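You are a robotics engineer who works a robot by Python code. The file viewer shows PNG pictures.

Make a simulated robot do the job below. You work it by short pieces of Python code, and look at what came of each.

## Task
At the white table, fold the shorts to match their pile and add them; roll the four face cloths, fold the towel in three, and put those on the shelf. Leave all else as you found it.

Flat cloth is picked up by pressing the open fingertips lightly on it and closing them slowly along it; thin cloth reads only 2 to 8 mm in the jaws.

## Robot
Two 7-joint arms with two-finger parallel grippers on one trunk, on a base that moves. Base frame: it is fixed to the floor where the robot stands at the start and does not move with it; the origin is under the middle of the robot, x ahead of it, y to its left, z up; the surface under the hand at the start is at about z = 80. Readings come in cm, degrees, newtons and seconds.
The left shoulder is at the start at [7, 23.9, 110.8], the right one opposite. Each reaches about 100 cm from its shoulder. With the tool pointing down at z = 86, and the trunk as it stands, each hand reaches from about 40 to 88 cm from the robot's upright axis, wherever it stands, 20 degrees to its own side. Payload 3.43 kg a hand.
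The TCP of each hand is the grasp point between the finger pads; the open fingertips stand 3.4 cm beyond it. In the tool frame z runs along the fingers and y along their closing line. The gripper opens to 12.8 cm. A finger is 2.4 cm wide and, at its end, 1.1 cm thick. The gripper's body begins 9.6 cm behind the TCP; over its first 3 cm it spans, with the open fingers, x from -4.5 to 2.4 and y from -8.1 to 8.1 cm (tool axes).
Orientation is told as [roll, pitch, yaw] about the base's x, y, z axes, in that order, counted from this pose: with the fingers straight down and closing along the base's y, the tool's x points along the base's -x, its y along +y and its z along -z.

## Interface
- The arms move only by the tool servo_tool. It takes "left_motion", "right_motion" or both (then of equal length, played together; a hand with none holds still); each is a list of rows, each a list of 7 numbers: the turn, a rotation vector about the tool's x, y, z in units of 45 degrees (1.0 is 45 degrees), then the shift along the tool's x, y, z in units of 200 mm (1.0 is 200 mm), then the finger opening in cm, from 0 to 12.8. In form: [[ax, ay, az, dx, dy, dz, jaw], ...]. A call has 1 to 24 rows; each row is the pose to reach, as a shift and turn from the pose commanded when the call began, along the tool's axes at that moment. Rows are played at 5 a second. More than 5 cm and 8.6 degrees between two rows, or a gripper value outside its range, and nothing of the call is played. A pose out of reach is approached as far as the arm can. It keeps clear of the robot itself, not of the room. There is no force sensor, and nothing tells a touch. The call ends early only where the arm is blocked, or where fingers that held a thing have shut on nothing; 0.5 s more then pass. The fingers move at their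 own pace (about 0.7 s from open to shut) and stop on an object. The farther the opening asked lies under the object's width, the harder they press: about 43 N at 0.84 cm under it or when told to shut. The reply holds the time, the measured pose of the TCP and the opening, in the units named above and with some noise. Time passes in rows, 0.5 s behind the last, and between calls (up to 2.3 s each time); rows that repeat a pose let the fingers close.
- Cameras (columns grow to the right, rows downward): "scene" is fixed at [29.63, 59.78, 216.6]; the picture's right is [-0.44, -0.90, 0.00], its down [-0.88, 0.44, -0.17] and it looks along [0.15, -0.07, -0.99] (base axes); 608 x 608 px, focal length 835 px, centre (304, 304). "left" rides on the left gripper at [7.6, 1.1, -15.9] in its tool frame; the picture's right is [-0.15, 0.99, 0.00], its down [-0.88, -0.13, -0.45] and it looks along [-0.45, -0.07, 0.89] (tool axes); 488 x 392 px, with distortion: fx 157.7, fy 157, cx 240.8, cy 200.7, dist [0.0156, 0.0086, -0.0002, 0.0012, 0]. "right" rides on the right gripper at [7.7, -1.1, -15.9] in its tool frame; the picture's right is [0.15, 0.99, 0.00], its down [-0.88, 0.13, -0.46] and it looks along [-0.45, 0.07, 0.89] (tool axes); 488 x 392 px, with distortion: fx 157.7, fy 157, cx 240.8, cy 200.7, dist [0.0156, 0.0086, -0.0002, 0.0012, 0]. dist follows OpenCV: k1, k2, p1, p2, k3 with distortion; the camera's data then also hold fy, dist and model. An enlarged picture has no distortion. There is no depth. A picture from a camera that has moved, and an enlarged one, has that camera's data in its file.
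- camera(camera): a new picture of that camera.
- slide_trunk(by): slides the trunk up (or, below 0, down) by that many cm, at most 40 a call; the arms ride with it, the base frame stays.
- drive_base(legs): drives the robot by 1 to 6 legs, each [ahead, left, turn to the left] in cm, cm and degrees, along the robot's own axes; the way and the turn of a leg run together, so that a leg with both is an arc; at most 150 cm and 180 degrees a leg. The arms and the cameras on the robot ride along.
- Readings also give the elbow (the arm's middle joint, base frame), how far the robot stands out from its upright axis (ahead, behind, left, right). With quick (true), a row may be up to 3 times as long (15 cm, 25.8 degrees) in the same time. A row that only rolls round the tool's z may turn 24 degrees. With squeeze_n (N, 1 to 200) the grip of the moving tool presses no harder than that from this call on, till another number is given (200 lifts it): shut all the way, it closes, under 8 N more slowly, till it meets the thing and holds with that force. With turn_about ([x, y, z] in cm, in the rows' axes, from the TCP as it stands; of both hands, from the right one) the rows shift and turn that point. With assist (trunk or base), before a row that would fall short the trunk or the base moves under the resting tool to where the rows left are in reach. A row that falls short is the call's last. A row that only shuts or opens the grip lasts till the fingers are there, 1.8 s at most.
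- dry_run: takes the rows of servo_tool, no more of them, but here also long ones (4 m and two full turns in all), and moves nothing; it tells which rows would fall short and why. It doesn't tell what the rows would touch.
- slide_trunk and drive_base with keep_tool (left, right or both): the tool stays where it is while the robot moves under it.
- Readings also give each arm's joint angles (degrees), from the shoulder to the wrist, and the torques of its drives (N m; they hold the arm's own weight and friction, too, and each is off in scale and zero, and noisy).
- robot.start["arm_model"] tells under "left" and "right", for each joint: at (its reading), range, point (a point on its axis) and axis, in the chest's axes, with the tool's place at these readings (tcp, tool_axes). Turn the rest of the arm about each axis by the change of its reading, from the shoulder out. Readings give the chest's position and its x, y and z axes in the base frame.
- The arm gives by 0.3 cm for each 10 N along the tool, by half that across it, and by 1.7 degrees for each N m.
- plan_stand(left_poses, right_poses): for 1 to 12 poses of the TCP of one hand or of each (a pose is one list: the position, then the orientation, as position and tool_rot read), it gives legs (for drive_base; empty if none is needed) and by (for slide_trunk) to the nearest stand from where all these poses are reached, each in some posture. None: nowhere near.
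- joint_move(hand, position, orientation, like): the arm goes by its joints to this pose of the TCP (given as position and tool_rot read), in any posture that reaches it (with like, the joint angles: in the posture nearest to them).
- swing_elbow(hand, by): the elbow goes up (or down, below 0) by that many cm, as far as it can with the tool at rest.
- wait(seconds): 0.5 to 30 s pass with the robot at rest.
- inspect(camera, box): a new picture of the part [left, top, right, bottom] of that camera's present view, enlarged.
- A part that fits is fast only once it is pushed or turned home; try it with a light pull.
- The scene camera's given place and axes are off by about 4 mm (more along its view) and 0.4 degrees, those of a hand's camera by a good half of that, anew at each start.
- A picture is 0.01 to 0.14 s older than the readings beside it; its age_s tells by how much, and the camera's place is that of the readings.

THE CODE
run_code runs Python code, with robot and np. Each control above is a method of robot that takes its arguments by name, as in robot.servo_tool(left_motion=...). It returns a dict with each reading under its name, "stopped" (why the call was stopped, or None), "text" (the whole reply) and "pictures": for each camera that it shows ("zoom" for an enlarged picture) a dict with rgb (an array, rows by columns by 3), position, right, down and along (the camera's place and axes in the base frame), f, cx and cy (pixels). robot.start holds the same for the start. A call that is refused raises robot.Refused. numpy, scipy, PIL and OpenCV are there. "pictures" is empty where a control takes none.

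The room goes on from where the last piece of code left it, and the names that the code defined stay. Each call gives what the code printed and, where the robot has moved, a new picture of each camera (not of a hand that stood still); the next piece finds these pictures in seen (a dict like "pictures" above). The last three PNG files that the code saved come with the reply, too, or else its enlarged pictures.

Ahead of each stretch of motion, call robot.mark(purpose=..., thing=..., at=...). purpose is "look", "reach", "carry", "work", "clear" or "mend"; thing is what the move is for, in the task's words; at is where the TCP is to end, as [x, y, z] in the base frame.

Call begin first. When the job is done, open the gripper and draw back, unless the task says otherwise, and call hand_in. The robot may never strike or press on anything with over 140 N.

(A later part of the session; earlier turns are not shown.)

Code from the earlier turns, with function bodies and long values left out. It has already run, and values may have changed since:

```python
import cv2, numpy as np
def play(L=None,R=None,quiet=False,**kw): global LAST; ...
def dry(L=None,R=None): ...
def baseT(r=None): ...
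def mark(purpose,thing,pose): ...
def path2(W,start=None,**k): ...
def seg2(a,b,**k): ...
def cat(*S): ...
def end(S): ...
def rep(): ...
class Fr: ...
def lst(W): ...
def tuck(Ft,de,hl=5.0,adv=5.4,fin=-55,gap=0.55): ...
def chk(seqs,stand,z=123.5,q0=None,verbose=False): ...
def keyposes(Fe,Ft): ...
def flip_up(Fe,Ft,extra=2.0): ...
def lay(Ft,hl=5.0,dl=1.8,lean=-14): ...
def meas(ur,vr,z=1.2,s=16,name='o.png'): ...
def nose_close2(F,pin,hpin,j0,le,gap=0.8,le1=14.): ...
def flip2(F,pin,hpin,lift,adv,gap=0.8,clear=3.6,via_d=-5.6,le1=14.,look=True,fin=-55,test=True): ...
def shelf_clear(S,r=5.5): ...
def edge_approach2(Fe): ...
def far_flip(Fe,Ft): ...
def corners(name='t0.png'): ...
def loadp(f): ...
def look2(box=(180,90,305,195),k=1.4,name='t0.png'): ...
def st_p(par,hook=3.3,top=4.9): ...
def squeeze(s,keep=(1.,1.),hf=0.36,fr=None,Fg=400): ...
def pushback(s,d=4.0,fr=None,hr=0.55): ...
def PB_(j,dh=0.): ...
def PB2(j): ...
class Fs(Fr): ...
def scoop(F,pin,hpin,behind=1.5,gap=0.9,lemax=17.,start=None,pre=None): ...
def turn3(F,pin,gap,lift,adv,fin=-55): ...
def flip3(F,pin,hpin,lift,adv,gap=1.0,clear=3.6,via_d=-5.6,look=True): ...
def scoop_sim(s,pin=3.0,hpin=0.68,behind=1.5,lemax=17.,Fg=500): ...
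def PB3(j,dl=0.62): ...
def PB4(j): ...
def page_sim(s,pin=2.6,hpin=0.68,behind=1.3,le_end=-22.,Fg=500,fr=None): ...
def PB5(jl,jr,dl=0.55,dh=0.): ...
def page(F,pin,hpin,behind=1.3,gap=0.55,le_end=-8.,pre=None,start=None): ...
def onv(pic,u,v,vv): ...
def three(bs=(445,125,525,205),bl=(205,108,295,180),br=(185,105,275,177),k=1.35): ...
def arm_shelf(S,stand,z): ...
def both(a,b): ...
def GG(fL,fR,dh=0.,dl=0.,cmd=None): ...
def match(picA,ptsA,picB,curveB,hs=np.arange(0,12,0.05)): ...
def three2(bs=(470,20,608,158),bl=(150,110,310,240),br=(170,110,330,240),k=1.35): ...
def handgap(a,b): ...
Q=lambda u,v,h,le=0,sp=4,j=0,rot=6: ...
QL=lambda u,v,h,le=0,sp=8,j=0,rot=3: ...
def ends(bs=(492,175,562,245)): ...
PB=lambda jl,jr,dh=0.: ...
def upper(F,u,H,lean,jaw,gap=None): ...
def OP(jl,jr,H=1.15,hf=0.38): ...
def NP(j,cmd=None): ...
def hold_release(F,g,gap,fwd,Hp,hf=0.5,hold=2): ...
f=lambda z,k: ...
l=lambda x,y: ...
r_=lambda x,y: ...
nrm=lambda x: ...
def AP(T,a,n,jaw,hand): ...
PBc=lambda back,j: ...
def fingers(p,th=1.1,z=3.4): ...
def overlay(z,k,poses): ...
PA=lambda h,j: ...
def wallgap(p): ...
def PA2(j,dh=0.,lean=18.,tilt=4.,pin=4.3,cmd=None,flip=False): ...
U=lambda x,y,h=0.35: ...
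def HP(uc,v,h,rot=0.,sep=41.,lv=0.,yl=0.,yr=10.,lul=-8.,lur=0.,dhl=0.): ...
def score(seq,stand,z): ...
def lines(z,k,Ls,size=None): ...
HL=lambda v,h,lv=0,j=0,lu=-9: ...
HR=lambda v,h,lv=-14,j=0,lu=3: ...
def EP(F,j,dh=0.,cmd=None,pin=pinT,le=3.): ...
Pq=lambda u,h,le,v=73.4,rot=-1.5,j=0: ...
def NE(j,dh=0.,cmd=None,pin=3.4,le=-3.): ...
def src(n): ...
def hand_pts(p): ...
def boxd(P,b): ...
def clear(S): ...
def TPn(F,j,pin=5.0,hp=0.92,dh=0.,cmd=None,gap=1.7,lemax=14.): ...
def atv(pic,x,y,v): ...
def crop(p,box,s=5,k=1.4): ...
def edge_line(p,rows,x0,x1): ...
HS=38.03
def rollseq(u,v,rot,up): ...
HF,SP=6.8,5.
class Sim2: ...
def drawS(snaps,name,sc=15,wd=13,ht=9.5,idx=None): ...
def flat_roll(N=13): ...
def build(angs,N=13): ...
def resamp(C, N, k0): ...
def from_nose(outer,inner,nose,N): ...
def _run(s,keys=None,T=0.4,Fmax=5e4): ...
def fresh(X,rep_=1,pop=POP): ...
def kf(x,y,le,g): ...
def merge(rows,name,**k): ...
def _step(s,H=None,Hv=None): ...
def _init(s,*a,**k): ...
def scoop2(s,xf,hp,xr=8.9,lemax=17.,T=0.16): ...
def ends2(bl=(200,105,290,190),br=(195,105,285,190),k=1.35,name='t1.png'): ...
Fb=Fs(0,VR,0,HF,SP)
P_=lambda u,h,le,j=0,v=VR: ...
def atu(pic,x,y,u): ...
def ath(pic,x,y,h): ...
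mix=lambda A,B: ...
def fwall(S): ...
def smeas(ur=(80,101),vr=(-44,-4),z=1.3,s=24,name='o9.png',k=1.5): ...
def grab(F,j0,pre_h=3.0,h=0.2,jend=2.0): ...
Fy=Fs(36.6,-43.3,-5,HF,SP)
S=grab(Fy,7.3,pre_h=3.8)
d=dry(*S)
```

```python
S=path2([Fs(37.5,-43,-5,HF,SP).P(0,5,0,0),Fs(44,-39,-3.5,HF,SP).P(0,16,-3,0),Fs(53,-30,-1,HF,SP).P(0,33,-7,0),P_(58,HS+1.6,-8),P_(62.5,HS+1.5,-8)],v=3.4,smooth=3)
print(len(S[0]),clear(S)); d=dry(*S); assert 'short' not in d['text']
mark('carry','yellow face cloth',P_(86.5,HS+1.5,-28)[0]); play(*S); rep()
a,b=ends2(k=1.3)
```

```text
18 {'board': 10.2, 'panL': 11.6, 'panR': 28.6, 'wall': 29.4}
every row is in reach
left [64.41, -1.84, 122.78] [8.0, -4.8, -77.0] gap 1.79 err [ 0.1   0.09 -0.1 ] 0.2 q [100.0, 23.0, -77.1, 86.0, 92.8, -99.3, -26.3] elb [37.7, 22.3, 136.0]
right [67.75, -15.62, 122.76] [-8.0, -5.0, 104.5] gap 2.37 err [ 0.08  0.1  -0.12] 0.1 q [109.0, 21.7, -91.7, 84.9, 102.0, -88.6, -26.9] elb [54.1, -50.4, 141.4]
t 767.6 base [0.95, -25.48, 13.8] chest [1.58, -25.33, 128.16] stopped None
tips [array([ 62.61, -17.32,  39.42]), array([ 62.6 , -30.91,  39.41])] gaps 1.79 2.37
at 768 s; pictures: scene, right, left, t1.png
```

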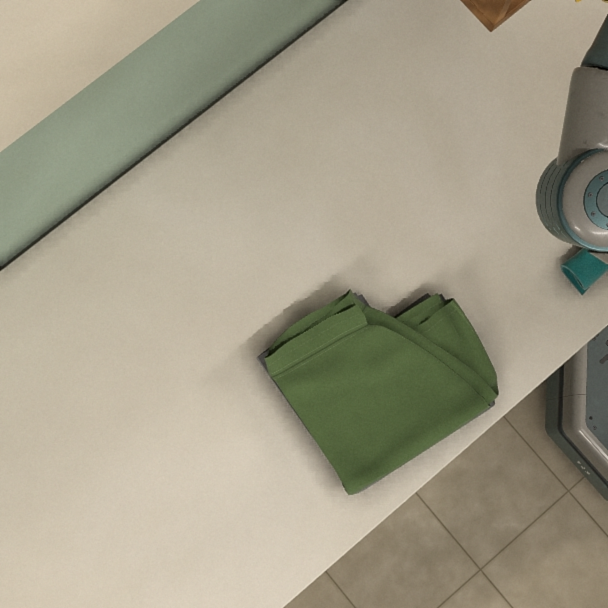

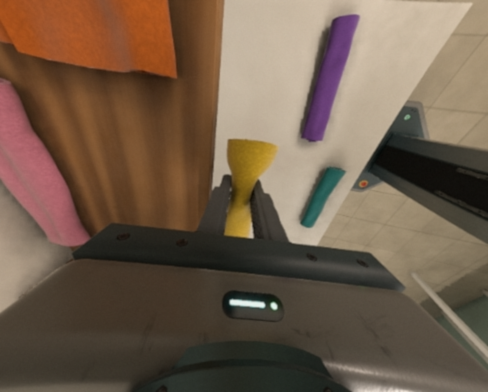

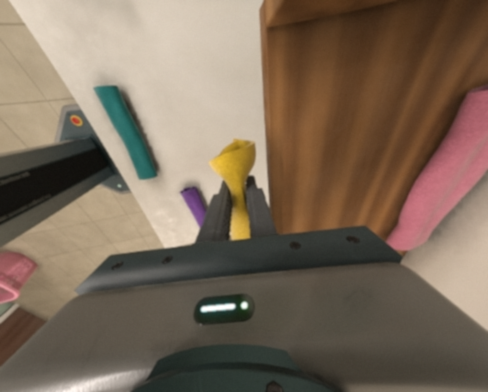

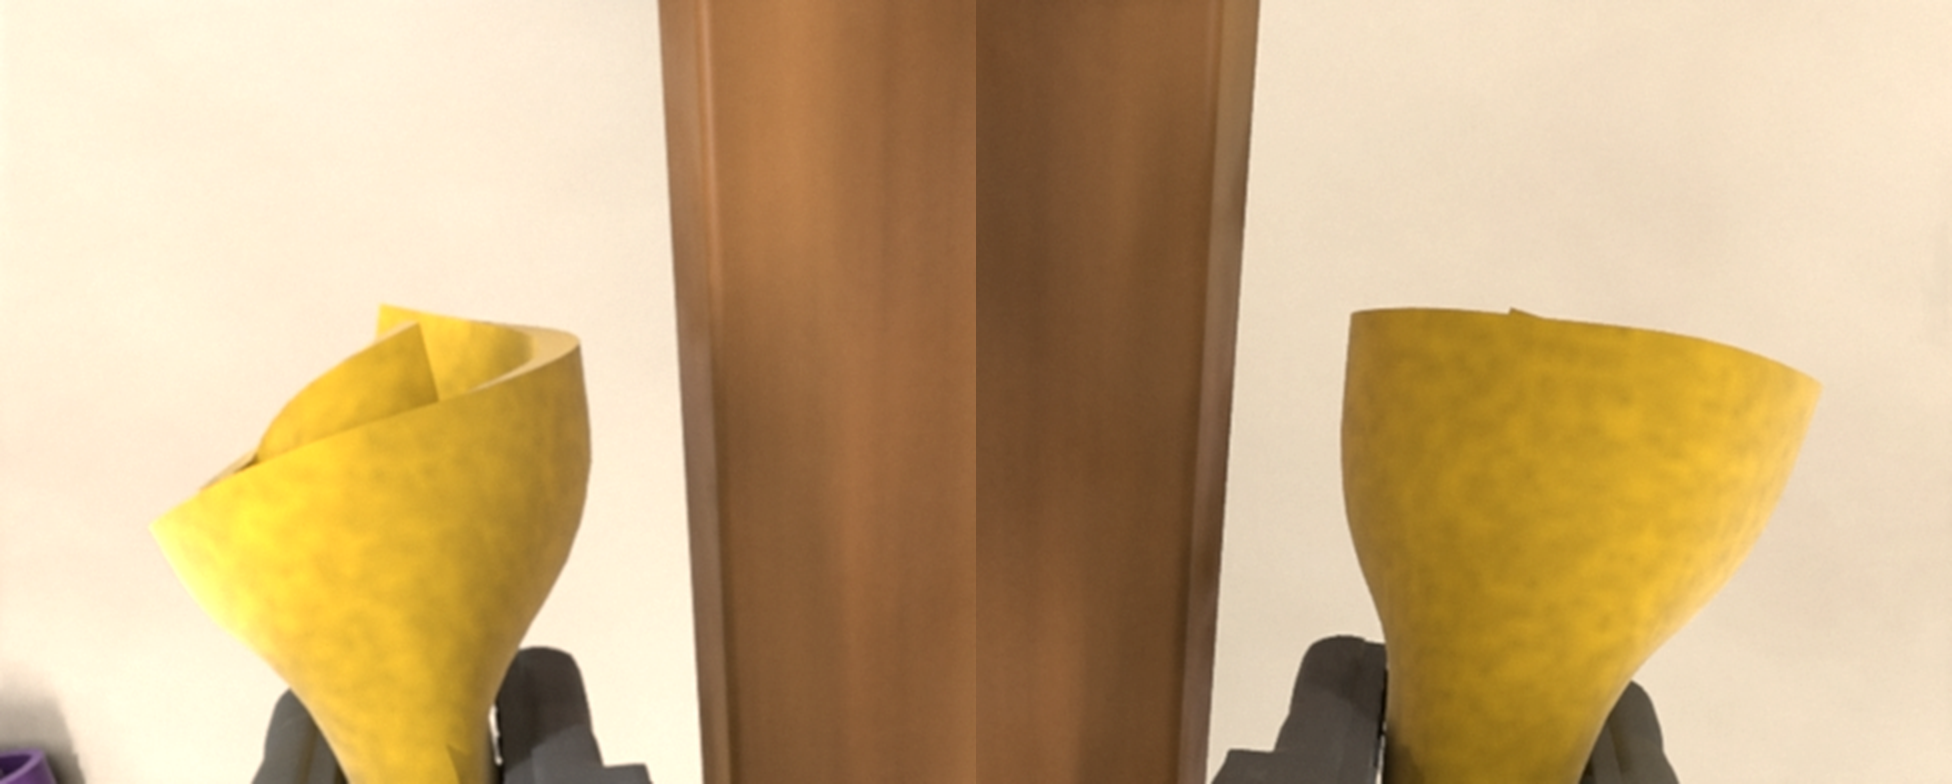

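```python
S=path2([P_(70,HS+1.3,-10),P_(78,HS+1.3,-17),P_(87.3,HS+1.55,-31)],v=2.4,smooth=2)
print(len(S[0]),clear(S)); d=dry(*S); assert 'short' not in d['text']
play(*S); rep()
a,b=ends2((200,105,310,195),(175,105,285,195),k=1.5)
```

```text
11 {'board': 7.3, 'panL': 6.7, 'panR': 34.3, 'wall': 10.4}
every row is in reach
left [87.16, 3.74, 122.38] [31.1, -4.0, -79.0] gap 1.71 err [-0.01  0.1  -0.1 ] 0.3 q [98.9, 8.0, -81.5, 43.5, 74.8, -74.7, -55.2] elb [42.6, 12.1, 135.4]
right [90.5, -10.04, 122.4] [-31.3, -4.4, 106.3] gap 2.37 err [-0.03  0.11 -0.08] 0.2 q [103.1, 5.9, -94.3, 41.6, 86.6, -69.2, -53.9] elb [54.4, -38.4, 137.8]
t 771.2 base [0.95, -25.48, 13.8] chest [1.66, -25.3, 128.26] stopped None
tips [array([ 87.31, -17.28,  39.48]), array([ 87.31, -30.87,  39.5 ])] gaps 1.71 2.37
at 771 s; pictures: scene, right, left, t1.png
```

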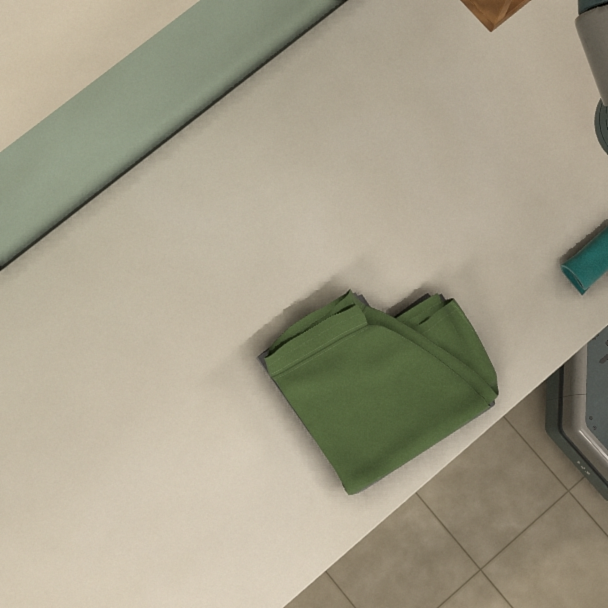

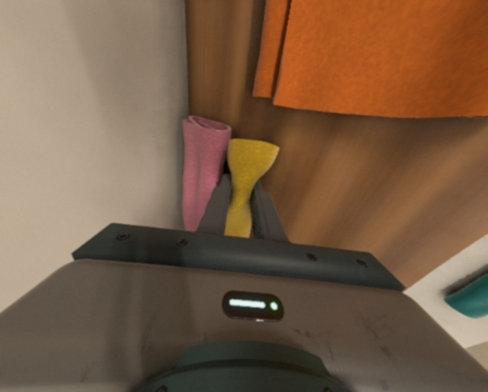

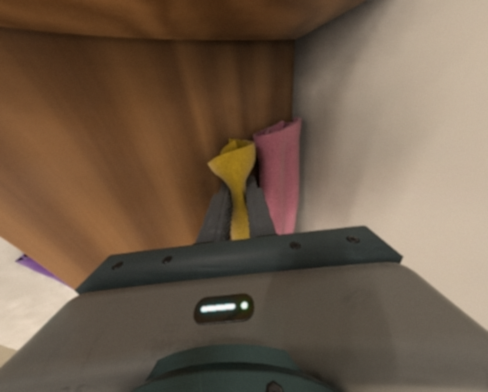

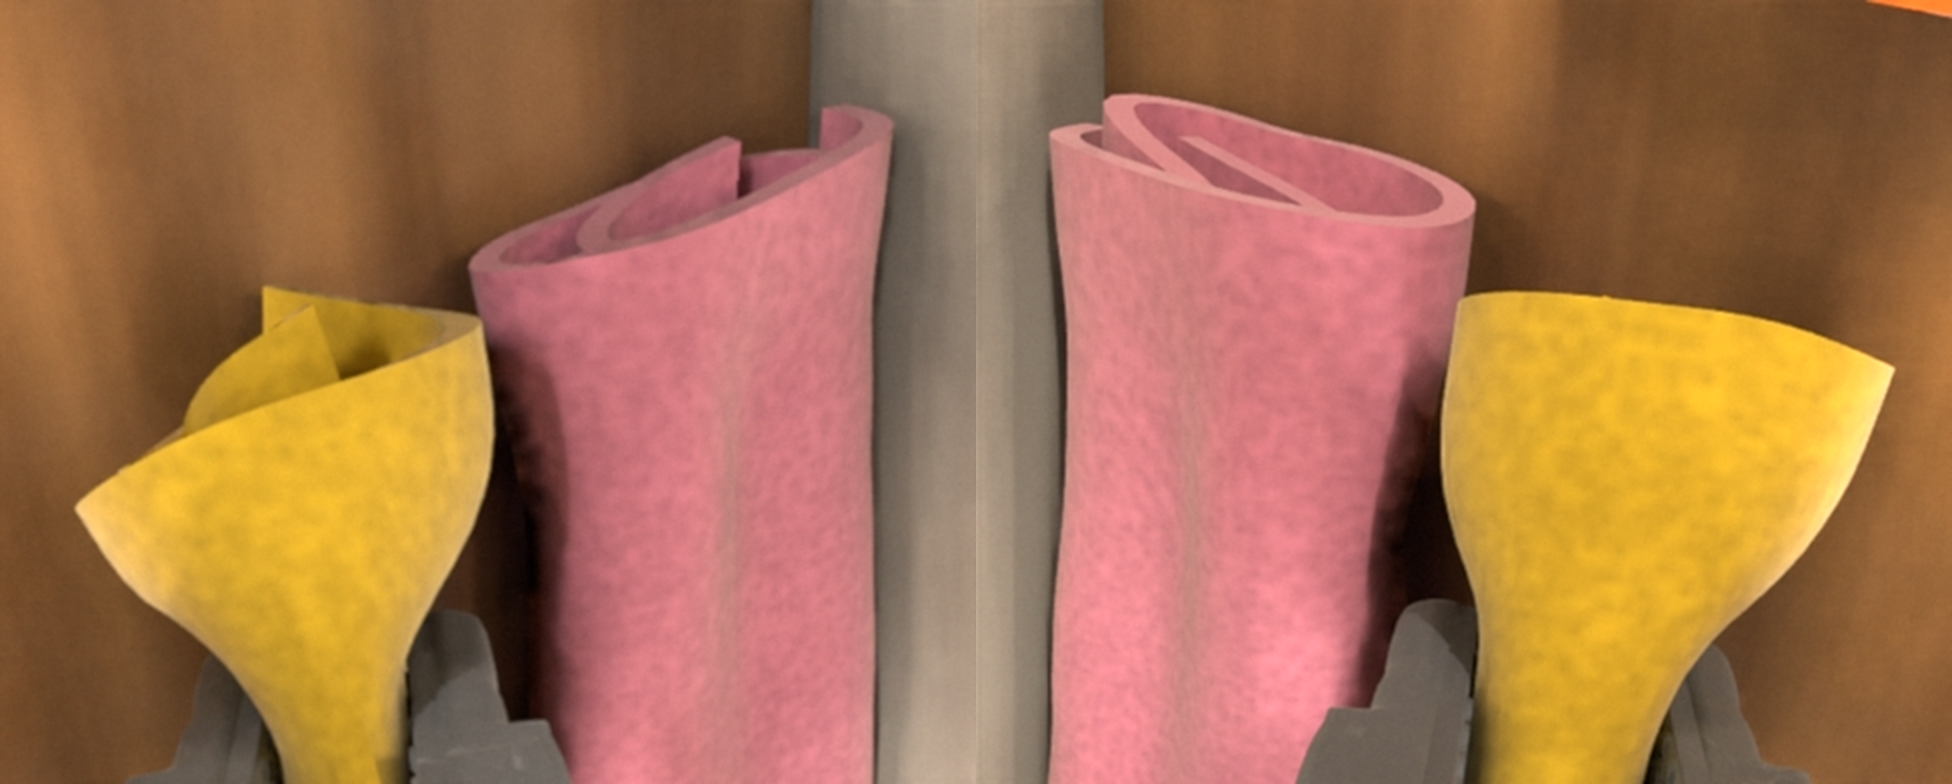

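```python
def let_go(uc,hc,le,g,jo=6.6,back=2.4):
    a=np.radians(abs(le)); fu,fh=uc-g/2*np.cos(a),hc-g/2*np.sin(a); fl=HS+0.25+1.1*np.sin(a)
    return lst([Fb.F(fu-0.15,max(fl,fh-0.2),le,g+1.0),Fb.F(fu-0.5,fl,le,g+2.0),Fb.F(fu-1.2,fl,le,g+3.1),Fb.F(fu-1.9,fl+0.1,le,jo-0.3),Fb.F(fu-back,fl+0.6,le,jo)]),fu-back
A,fu=let_go(87.3,HS+1.55,-31,2.1)
S=cat(A,path2([Fb.F(fu-1.3,HS+3.6,-30,6.8),P_(80,HS+7.5,-27,7.)],start=end(A),v=2.0,smooth=1.5))
print(len(S[0]),clear(S),fwall(S)); d=dry(*S); assert 'short' not in d['text']
mark('clear','yellow face cloth',end(S)[0]); play(*S,squeeze_n=12); rep()
smeas(z=1.0,ur=(76,101))
a,b=ends2((225,100,335,188),(150,100,260,188),k=1.5)
```

```text
10 {'board': 6.6, 'panL': 6.7, 'panR': 34.3, 'wall': 10.1} (np.float64(7.2), np.float64(0.16))
every row is in reach
left [80.29, 2.03, 128.45] [27.1, -4.5, -78.5] gap 6.86 err [ 0.01  0.07 -0.1 ] 0.1 q [104.3, 14.1, -80.7, 59.0, 79.6, -85.2, -46.0] elb [40.2, 16.1, 139.1]
right [83.66, -11.76, 128.45] [-27.2, -4.5, 106.0] gap 6.86 err [ 0.02  0.07 -0.1 ] 0.1 q [110.1, 12.2, -93.9, 57.6, 90.5, -77.9, -44.9] elb [53.7, -43.4, 142.6]
t 773.9 base [0.96, -25.48, 13.8] chest [1.67, -25.3, 128.15] stopped None
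tips [array([ 80.03, -17.33,  45.43]), array([ 80.04, -30.93,  45.44])] gaps 6.86 6.86
at 774 s; pictures: scene, right, left, o9.png, t1.png
```

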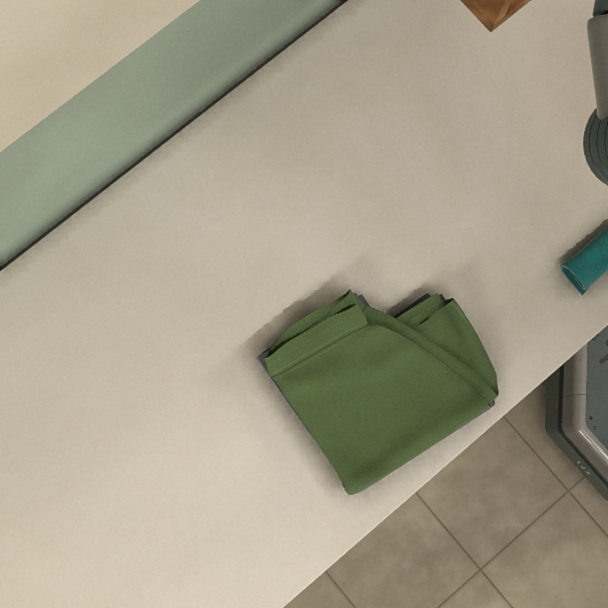

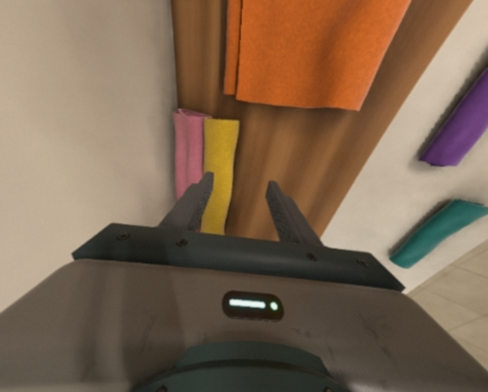

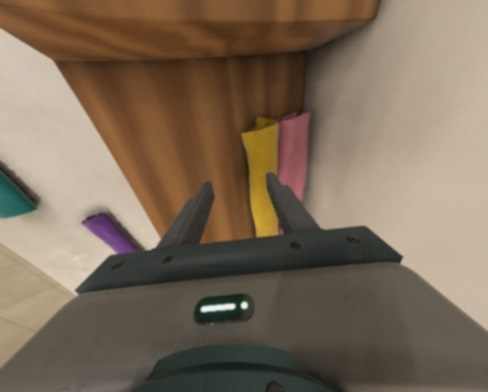

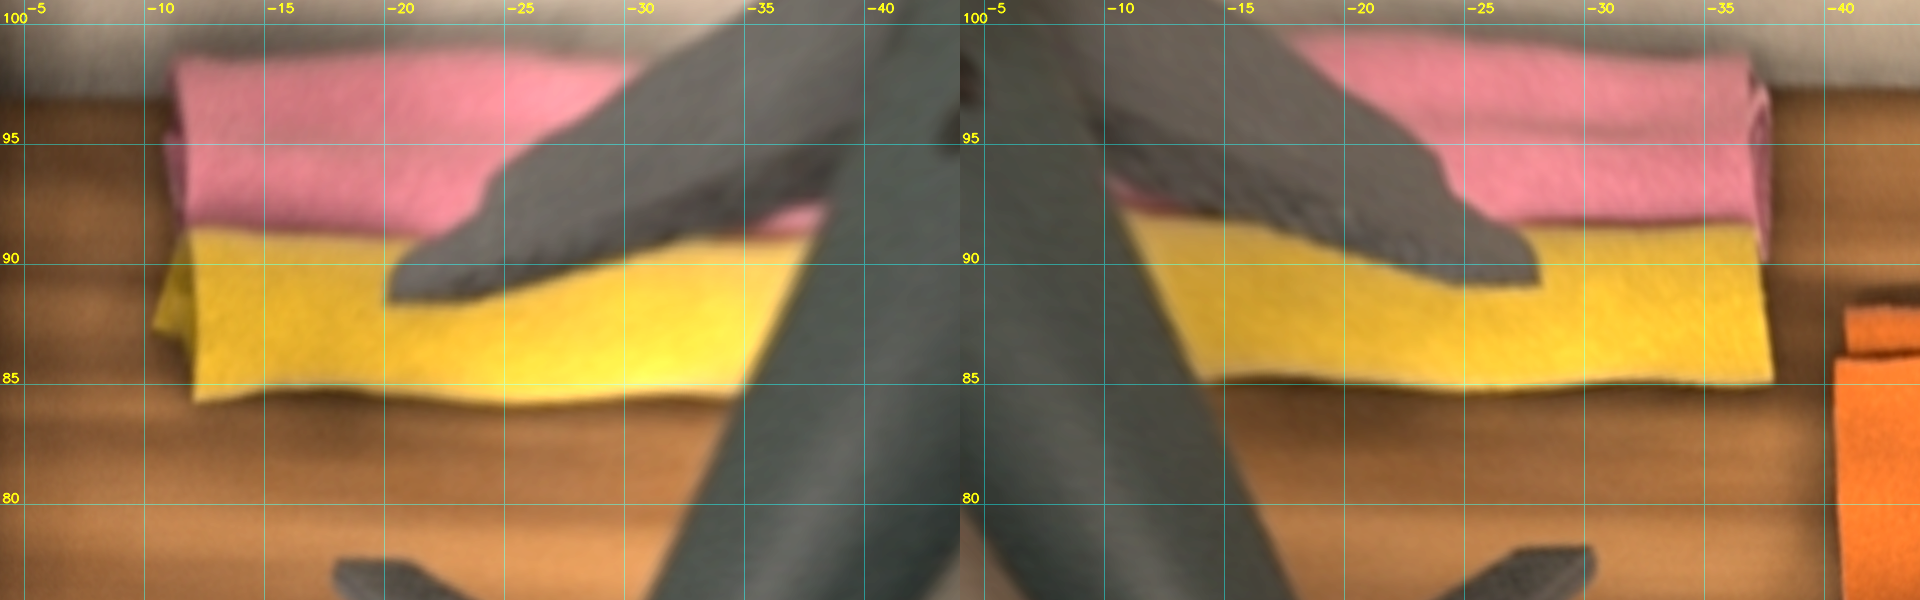

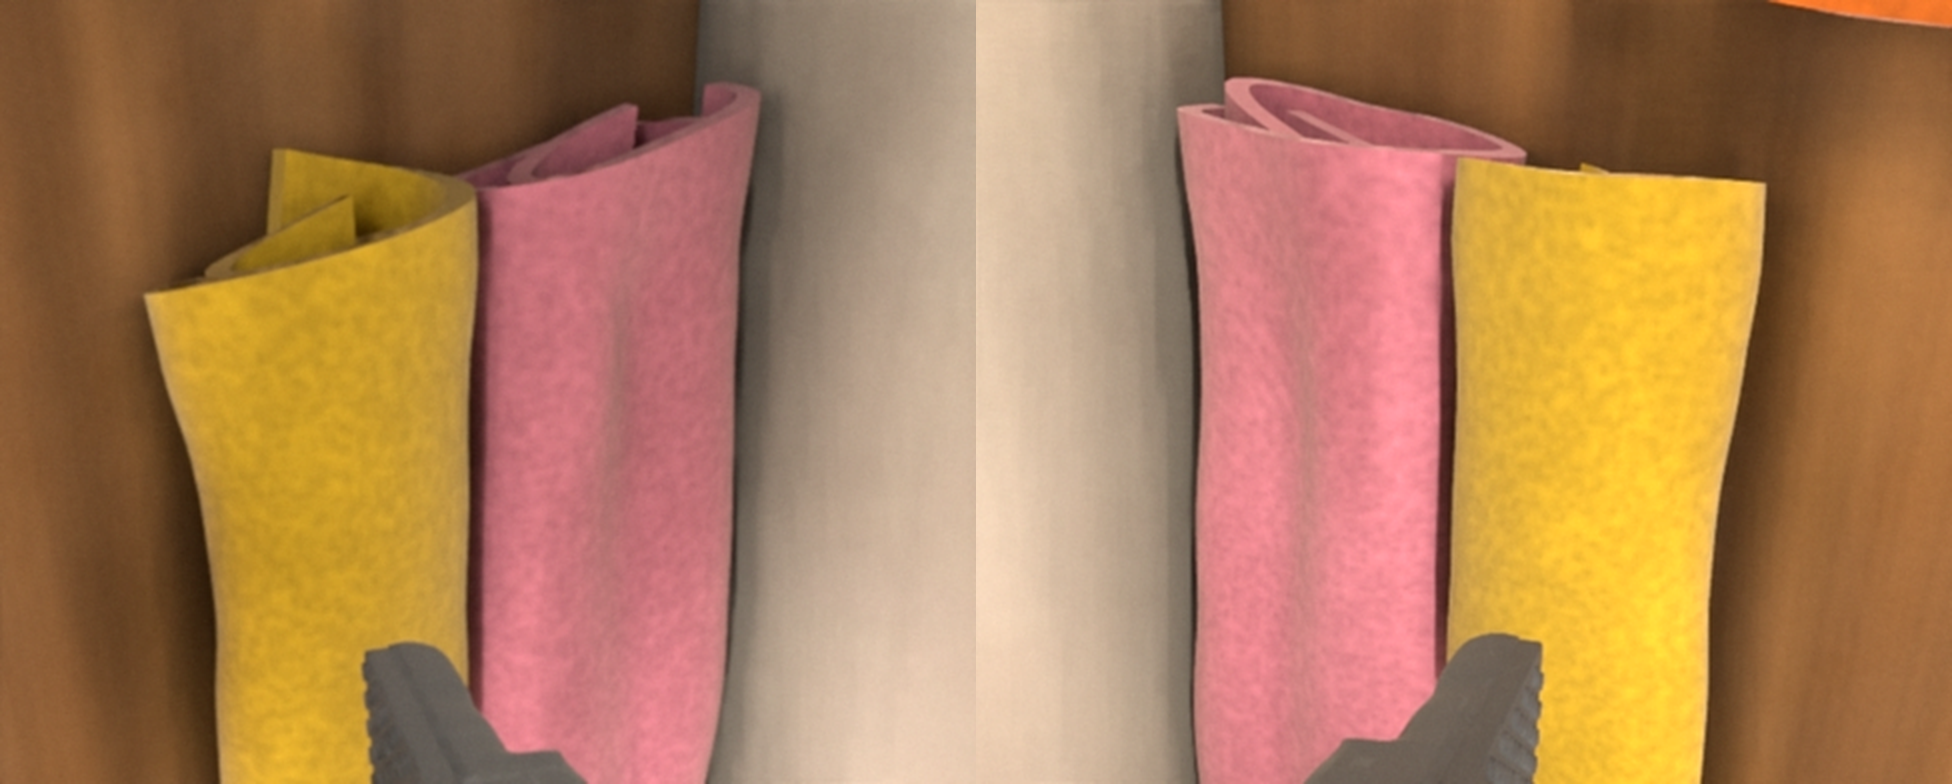

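```python
def grab2(F,j0,W,h=0.2):
    A=path2(W+[F.P(0,6,0,j0),F.P(0,2.6,0,j0)],v=4.0,smooth=4); A=cat(A,path2([F.P(0,h,0,j0)],start=end(A),n=3))
    return cat(A,lst([F.P(0,h,0,j) for j in (4.6,0,0)]))
Fp_=Fs(47.1,-45.8,6.2,HF,SP)
S=grab2(Fp_,7.4,[P_(68,HS+8,-20,7.2),P_(56,42,-12,7.4,v=-29),Fs(49,-41,4,HF,SP).P(0,20,-2,7.4)])
print(len(S[0]),clear(S)); d=dry(*S); assert 'short' not in d['text']
mark('reach','purple face cloth',end(S)[0]); play(*S,squeeze_n=8); rep()
a,b=ends2(k=1.7)
```

```text
25 {'board': 8.7, 'panL': 12.3, 'panR': 20.4, 'wall': 19.5}
every row is in reach
left [54.25, -26.71, 83.56] [0.0, -4.7, -70.1] gap 2.48 err [ 0.06 -0.03 -0.03] 0.3 q [70.7, 0.9, -98.2, 87.1, 70.3, -76.3, 5.5] elb [41.9, 6.4, 113.6]
right [59.06, -39.93, 83.5] [0.0, -5.1, 110.0] gap 1.82 err [ 0.04  0.09 -0.09] 0.1 q [79.7, 50.4, -110.0, 108.0, 76.9, -61.7, -35.5] elb [48.9, -70.5, 121.8]
t 784.5 base [0.95, -25.48, 13.8] chest [1.47, -25.57, 128.2] stopped None
tips [array([ 46.42, -39.07,   0.17]), array([ 47.9 , -52.48,   0.11])] gaps 2.48 1.82
at 785 s; pictures: scene, right, left, t1.png
```

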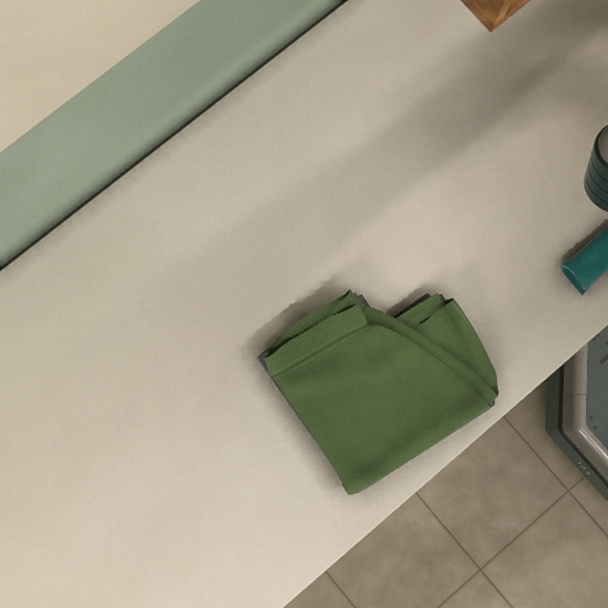

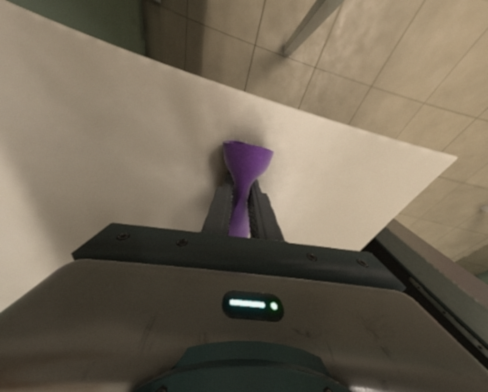

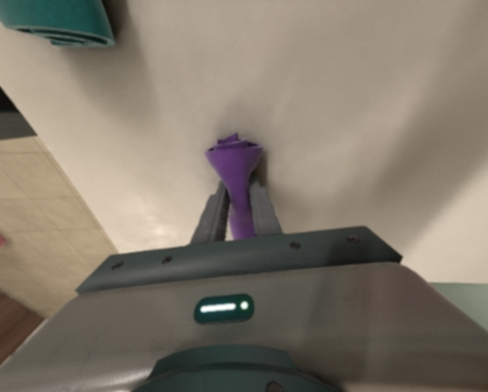

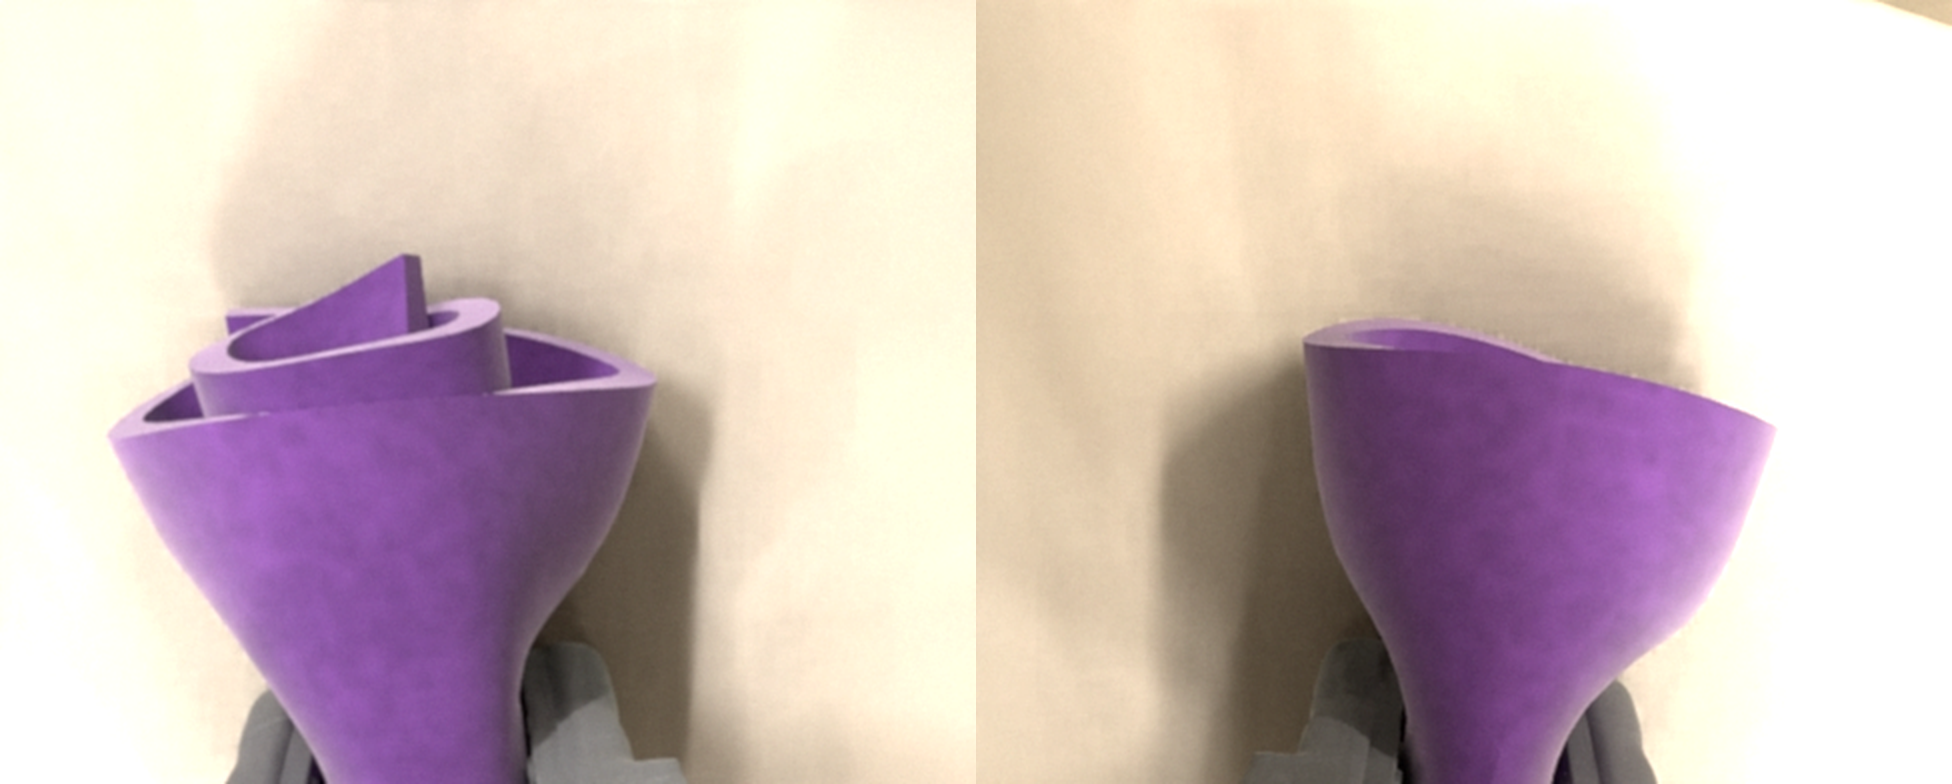

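```python
A=path2([Fp_.P(0,5,0,0),Fs(49,-41,4.5,HF,SP).P(0,17,-3,0),Fs(54,-31,1.5,HF,SP).P(0,33,-7,0),P_(58.5,HS+1.7,-8),P_(63,HS+1.4,-8)],v=3.6,smooth=3)
S=cat(A,path2([P_(70,HS+1.2,-10),P_(76,HS+1.2,-15),P_(82.6,HS+1.3,-23)],start=end(A),v=2.4,smooth=2))
print(len(S[0]),clear(S)); d=dry(*S); assert 'short' not in d['text']
mark('carry','purple face cloth',end(S)[0]); play(*S); rep()
a,b=ends2((200,100,320,197),(165,100,285,197),k=1.6)
```

```text
25 {'board': 7.9, 'panL': 7.9, 'panR': 20.7, 'wall': 13.0}
every row is in reach
left [83.03, 2.8, 122.37] [23.0, -4.5, -78.3] gap 1.73 err [ 0.01  0.18 -0.08] 0.1 q [100.4, 9.9, -82.5, 47.8, 81.1, -82.4, -52.8] elb [42.0, 13.4, 136.4]
right [86.44, -10.99, 122.33] [-22.9, -4.6, 105.6] gap 1.58 err [ 0.07  0.18 -0.12] 0.2 q [104.9, 7.3, -95.2, 45.2, 92.6, -76.8, -52.4] elb [54.3, -39.5, 139.0]
t 791.3 base [0.95, -25.48, 13.8] chest [1.63, -25.3, 128.22] stopped None
tips [array([ 82.65, -17.23,  39.25]), array([ 82.7 , -30.84,  39.21])] gaps 1.73 1.58
at 791 s; pictures: scene, right, left, t1.png
```

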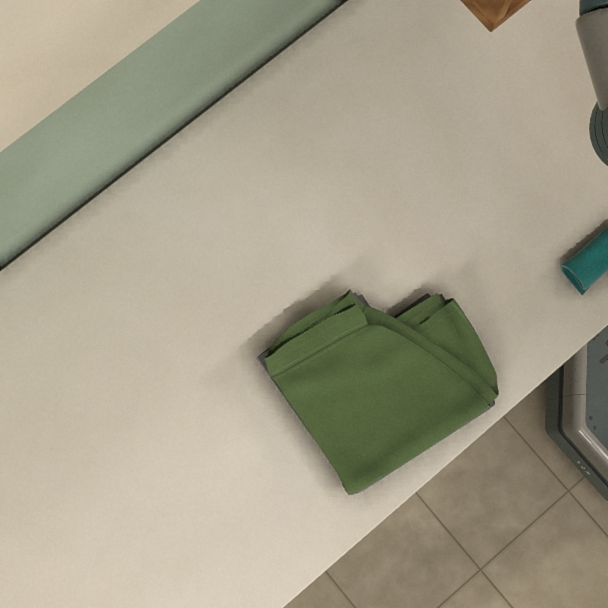

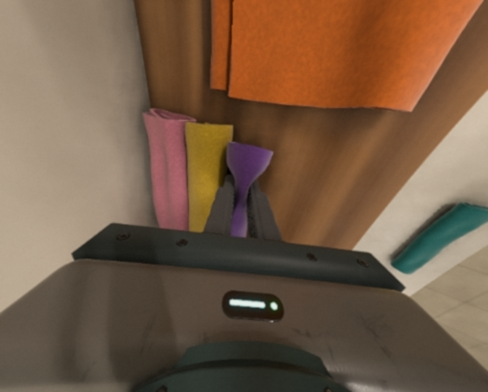

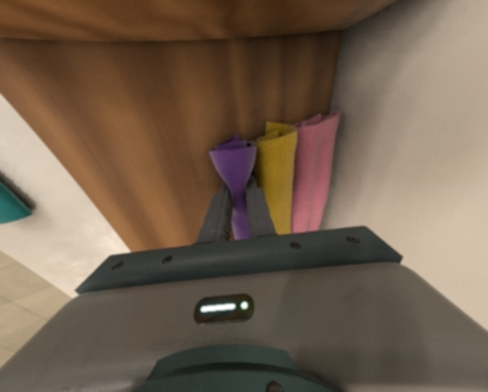

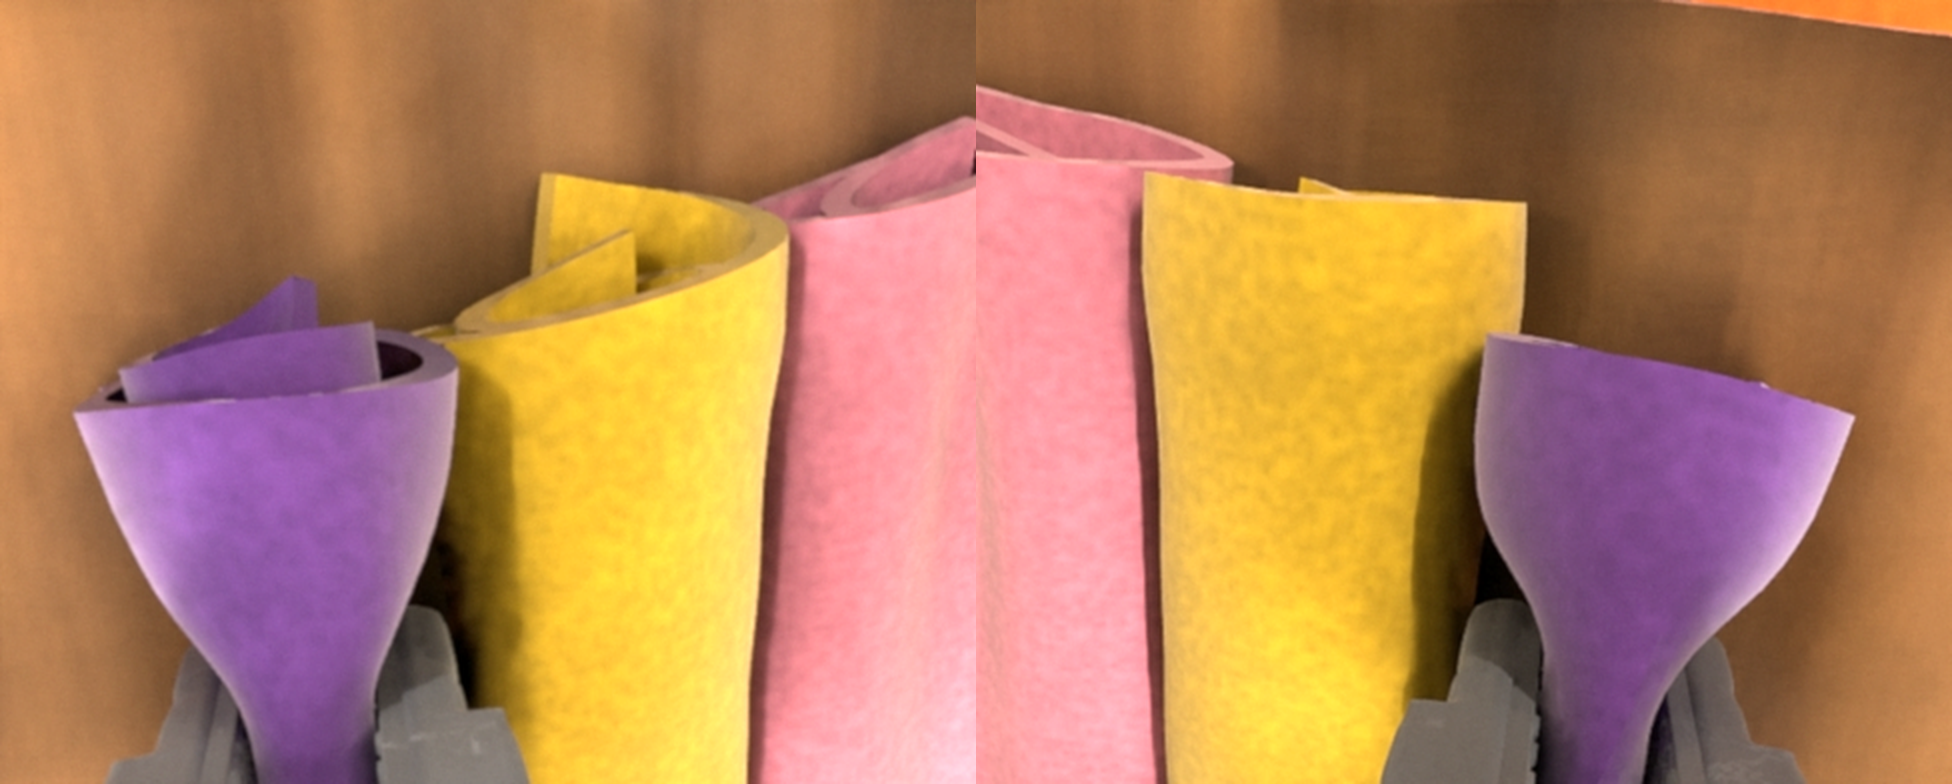

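```python
le=-23; fl=HS+0.25+1.1*np.sin(np.radians(23)); fu=82.6-0.85*np.cos(np.radians(23))
A=lst([Fb.F(fu-0.7,fl+0.1,le,2.6),Fb.F(fu-1.5,fl,le,3.7),Fb.F(fu-2.2,fl+0.1,le,4.9),Fb.F(fu-2.8,fl+0.3,le,6.0),Fb.F(fu-3.2,fl+0.9,le,6.6)])
S=cat(A,path2([Fb.F(fu-4.2,HS+3.8,-23,6.8),P_(76,HS+7.5,-22,7.)],start=end(A),v=2.0,smooth=1.5))
print(len(S[0]),clear(S),fwall(S)); d=dry(*S); assert 'short' not in d['text']
mark('clear','purple face cloth',end(S)[0]); play(*S,squeeze_n=12); rep()
smeas(z=1.0,ur=(72,101))
a,b=ends2((215,95,345,200),(140,95,270,200),k=1.6)
```

```text
10 {'board': 7.3, 'panL': 7.9, 'panR': 34.6, 'wall': 13.3} (np.float64(12.35), np.float64(0.15))
every row is in reach
left [76.59, 1.13, 128.59] [21.9, -4.5, -78.1] gap 6.86 err [-0.07  0.06 -0.08] 0.2 q [105.4, 15.9, -81.1, 63.8, 84.4, -89.9, -42.6] elb [39.4, 17.3, 139.9]
right [79.96, -12.62, 128.56] [-22.2, -4.7, 105.5] gap 6.88 err [-0.06  0.1  -0.11] 0.2 q [111.7, 14.0, -94.4, 62.7, 94.9, -81.8, -41.8] elb [53.4, -44.9, 143.6]
t 794.4 base [0.96, -25.48, 13.8] chest [1.61, -25.31, 128.18] stopped None
tips [array([ 75.94, -17.32,  45.45]), array([ 75.98, -30.89,  45.42])] gaps 6.86 6.88
at 794 s; pictures: scene, right, left, o9.png, t1.png
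```

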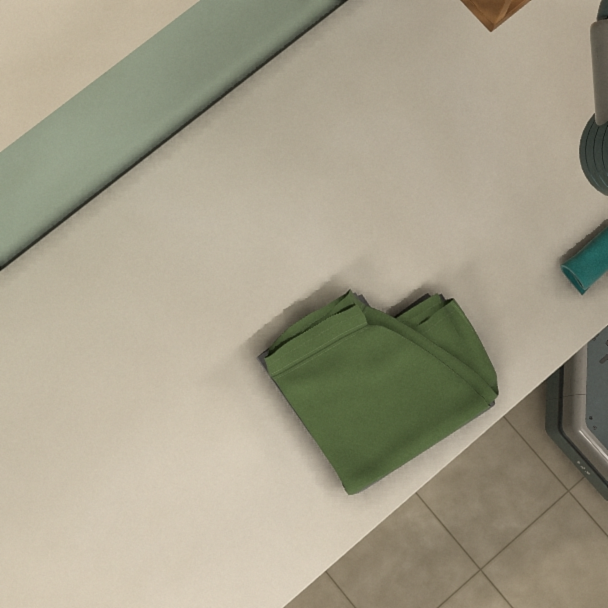

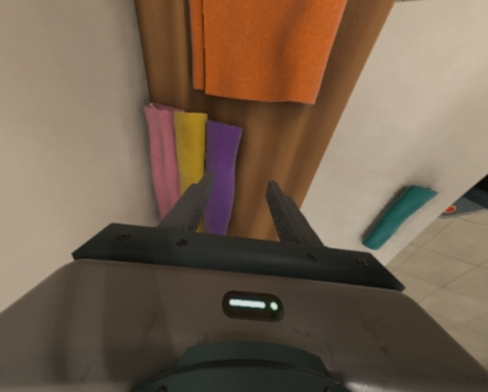

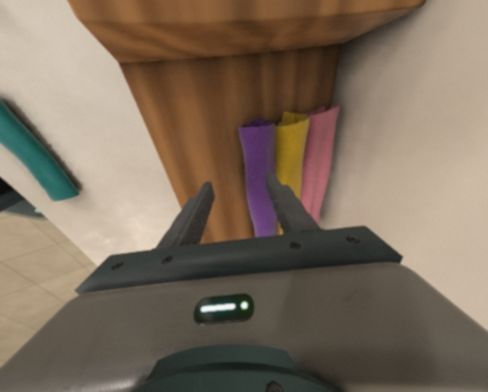

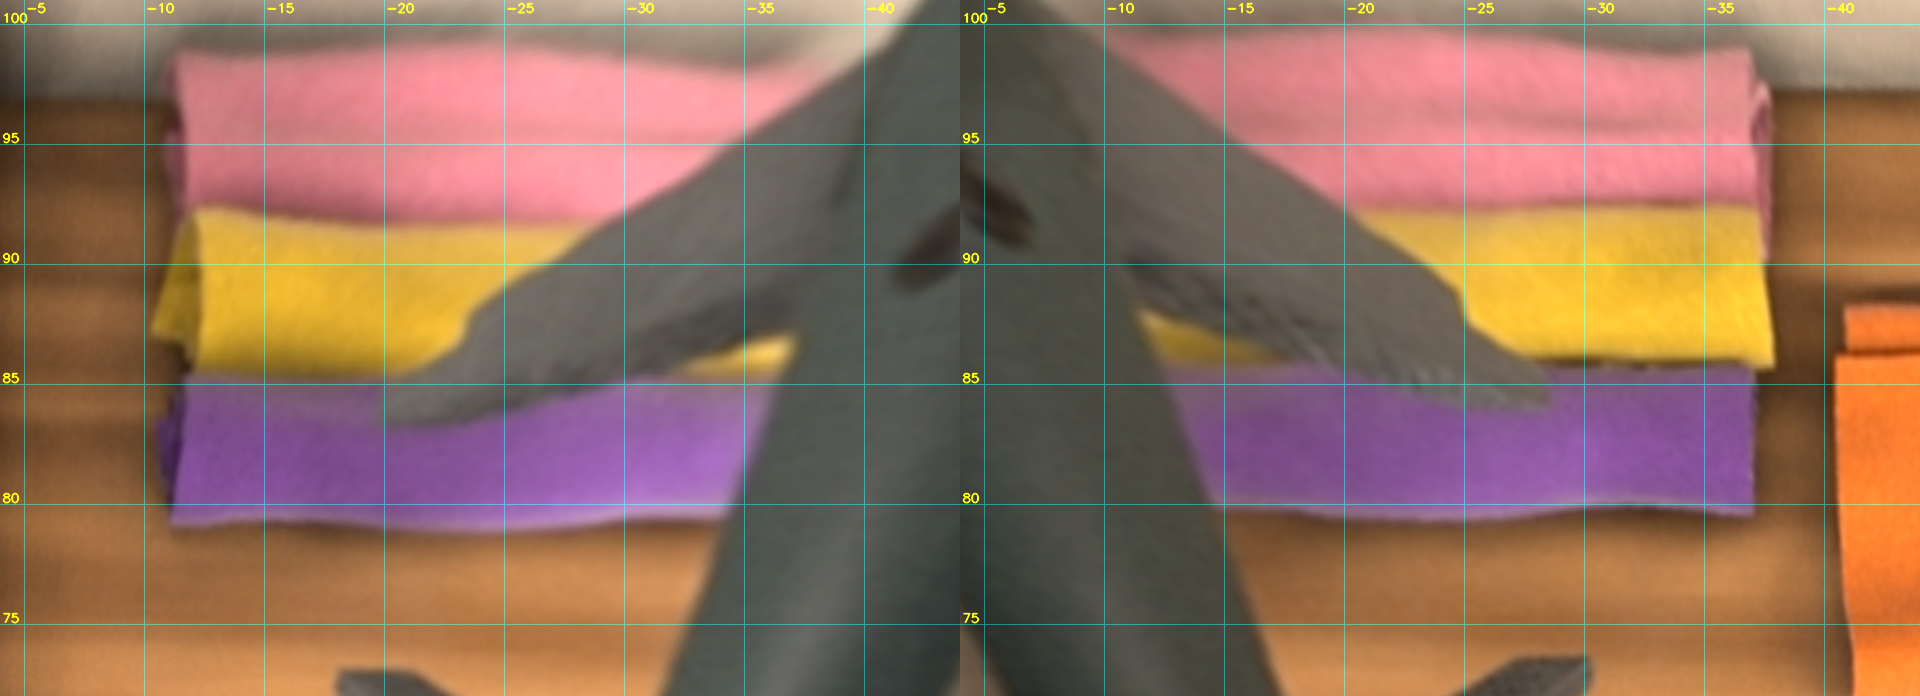

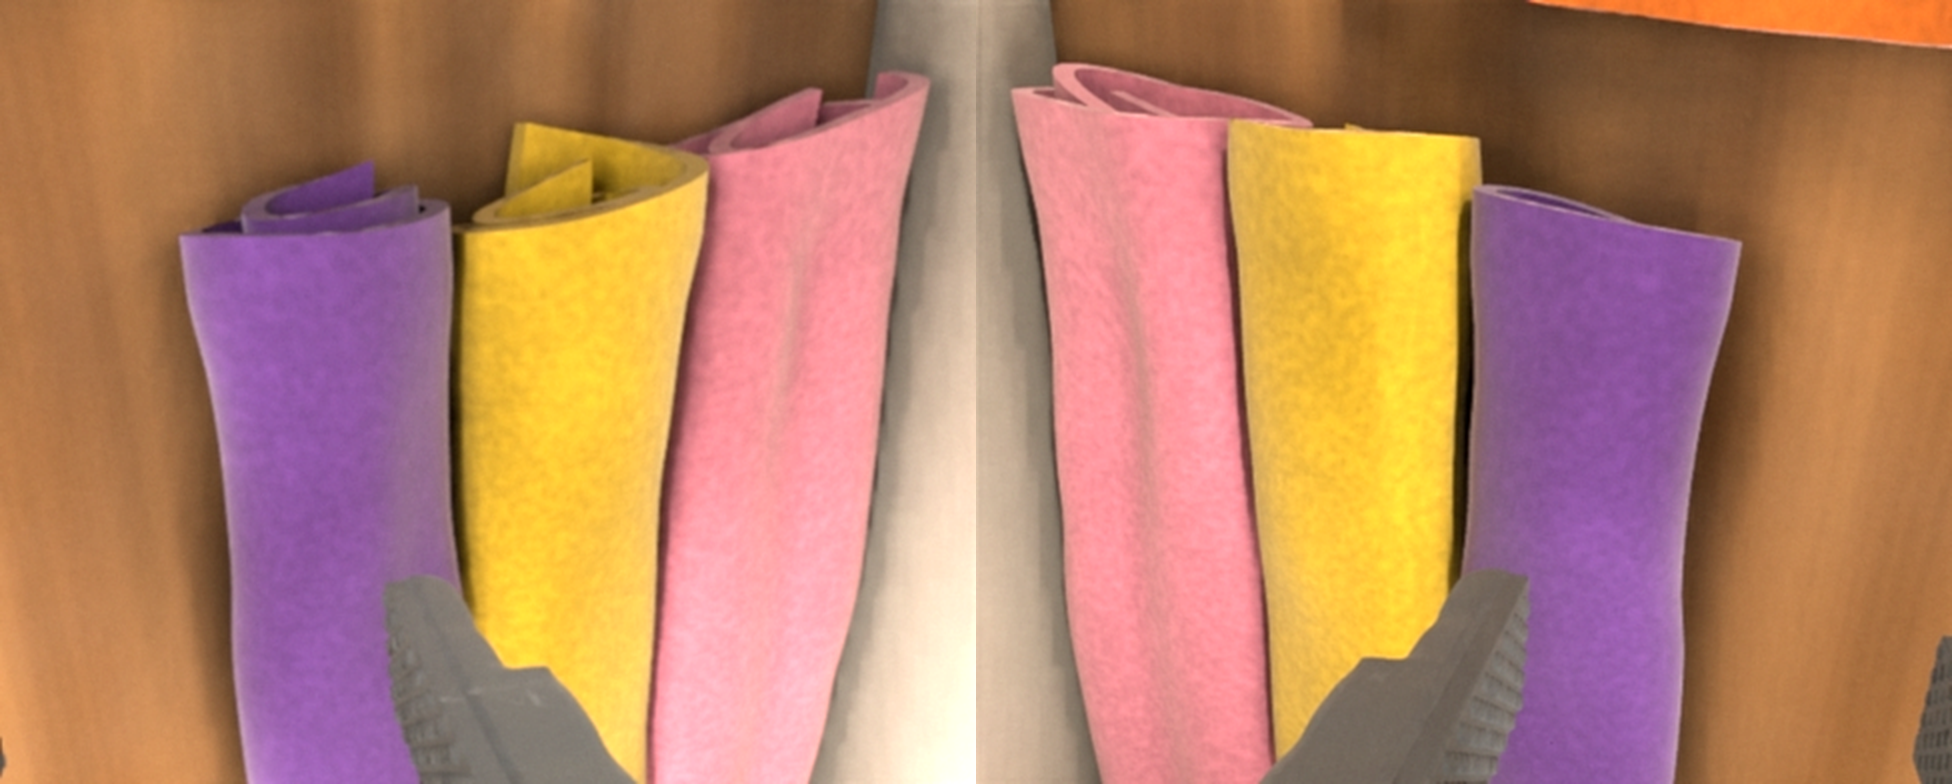

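```python
Fq=Fs(34.7,-13.0,-0.7,HF,SP)
S=grab2(Fq,7.8,[P_(66,HS+7.5,-17,7.4),P_(55,41,-10,7.8,v=-22),Fs(42,-15,-0.5,HF,SP).P(0,18,1,7.8)])
print(len(S[0]),clear(S)); chk(list(zip(*S)),baseT(),128.1); d=dry(*S); assert 'short' not in d['text']
mark('reach','teal face cloth',end(S)[0]); play(*S,squeeze_n=8); rep()
a,b=ends2(k=1.7)
```

```text
24 {'board': 11.6, 'panL': 11.0, 'panR': 36.8, 'wall': 22.3}
[ -5.09889464 -24.98305973   0.10700446] 128.1 l worst (0.0, 23) marg (11, 4, 15) elb [ 28.   9. 112.] [ 41.  29. 144.] | r worst (0.0, 23) marg (26, 4, 15) elb [ 39. -63. 111.] [ 44. -55. 144.]
every row is in reach
left [35.05, 2.62, 83.55] [0.2, -5.3, -77.0] gap 1.9 err [-0.15  0.12 -0.04] 0.4 q [63.5, 48.8, -98.1, 131.0, 58.1, -75.9, -4.7] elb [21.5, 35.1, 114.1]
right [38.35, -11.21, 83.51] [0.0, -4.9, 103.1] gap 2.11 err [-0.04  0.12 -0.08] 0.1 q [80.2, 8.0, -115.8, 115.5, 66.1, -66.0, 24.9] elb [54.9, -40.2, 119.6]
t 804.4 base [0.95, -25.48, 13.8] chest [1.36, -25.24, 128.2] stopped None
tips [array([34.68, -6.07,  0.16]), array([ 34.61, -19.68,   0.12])] gaps 1.9 2.11
at 804 s; pictures: scene, right, left, t1.png
```

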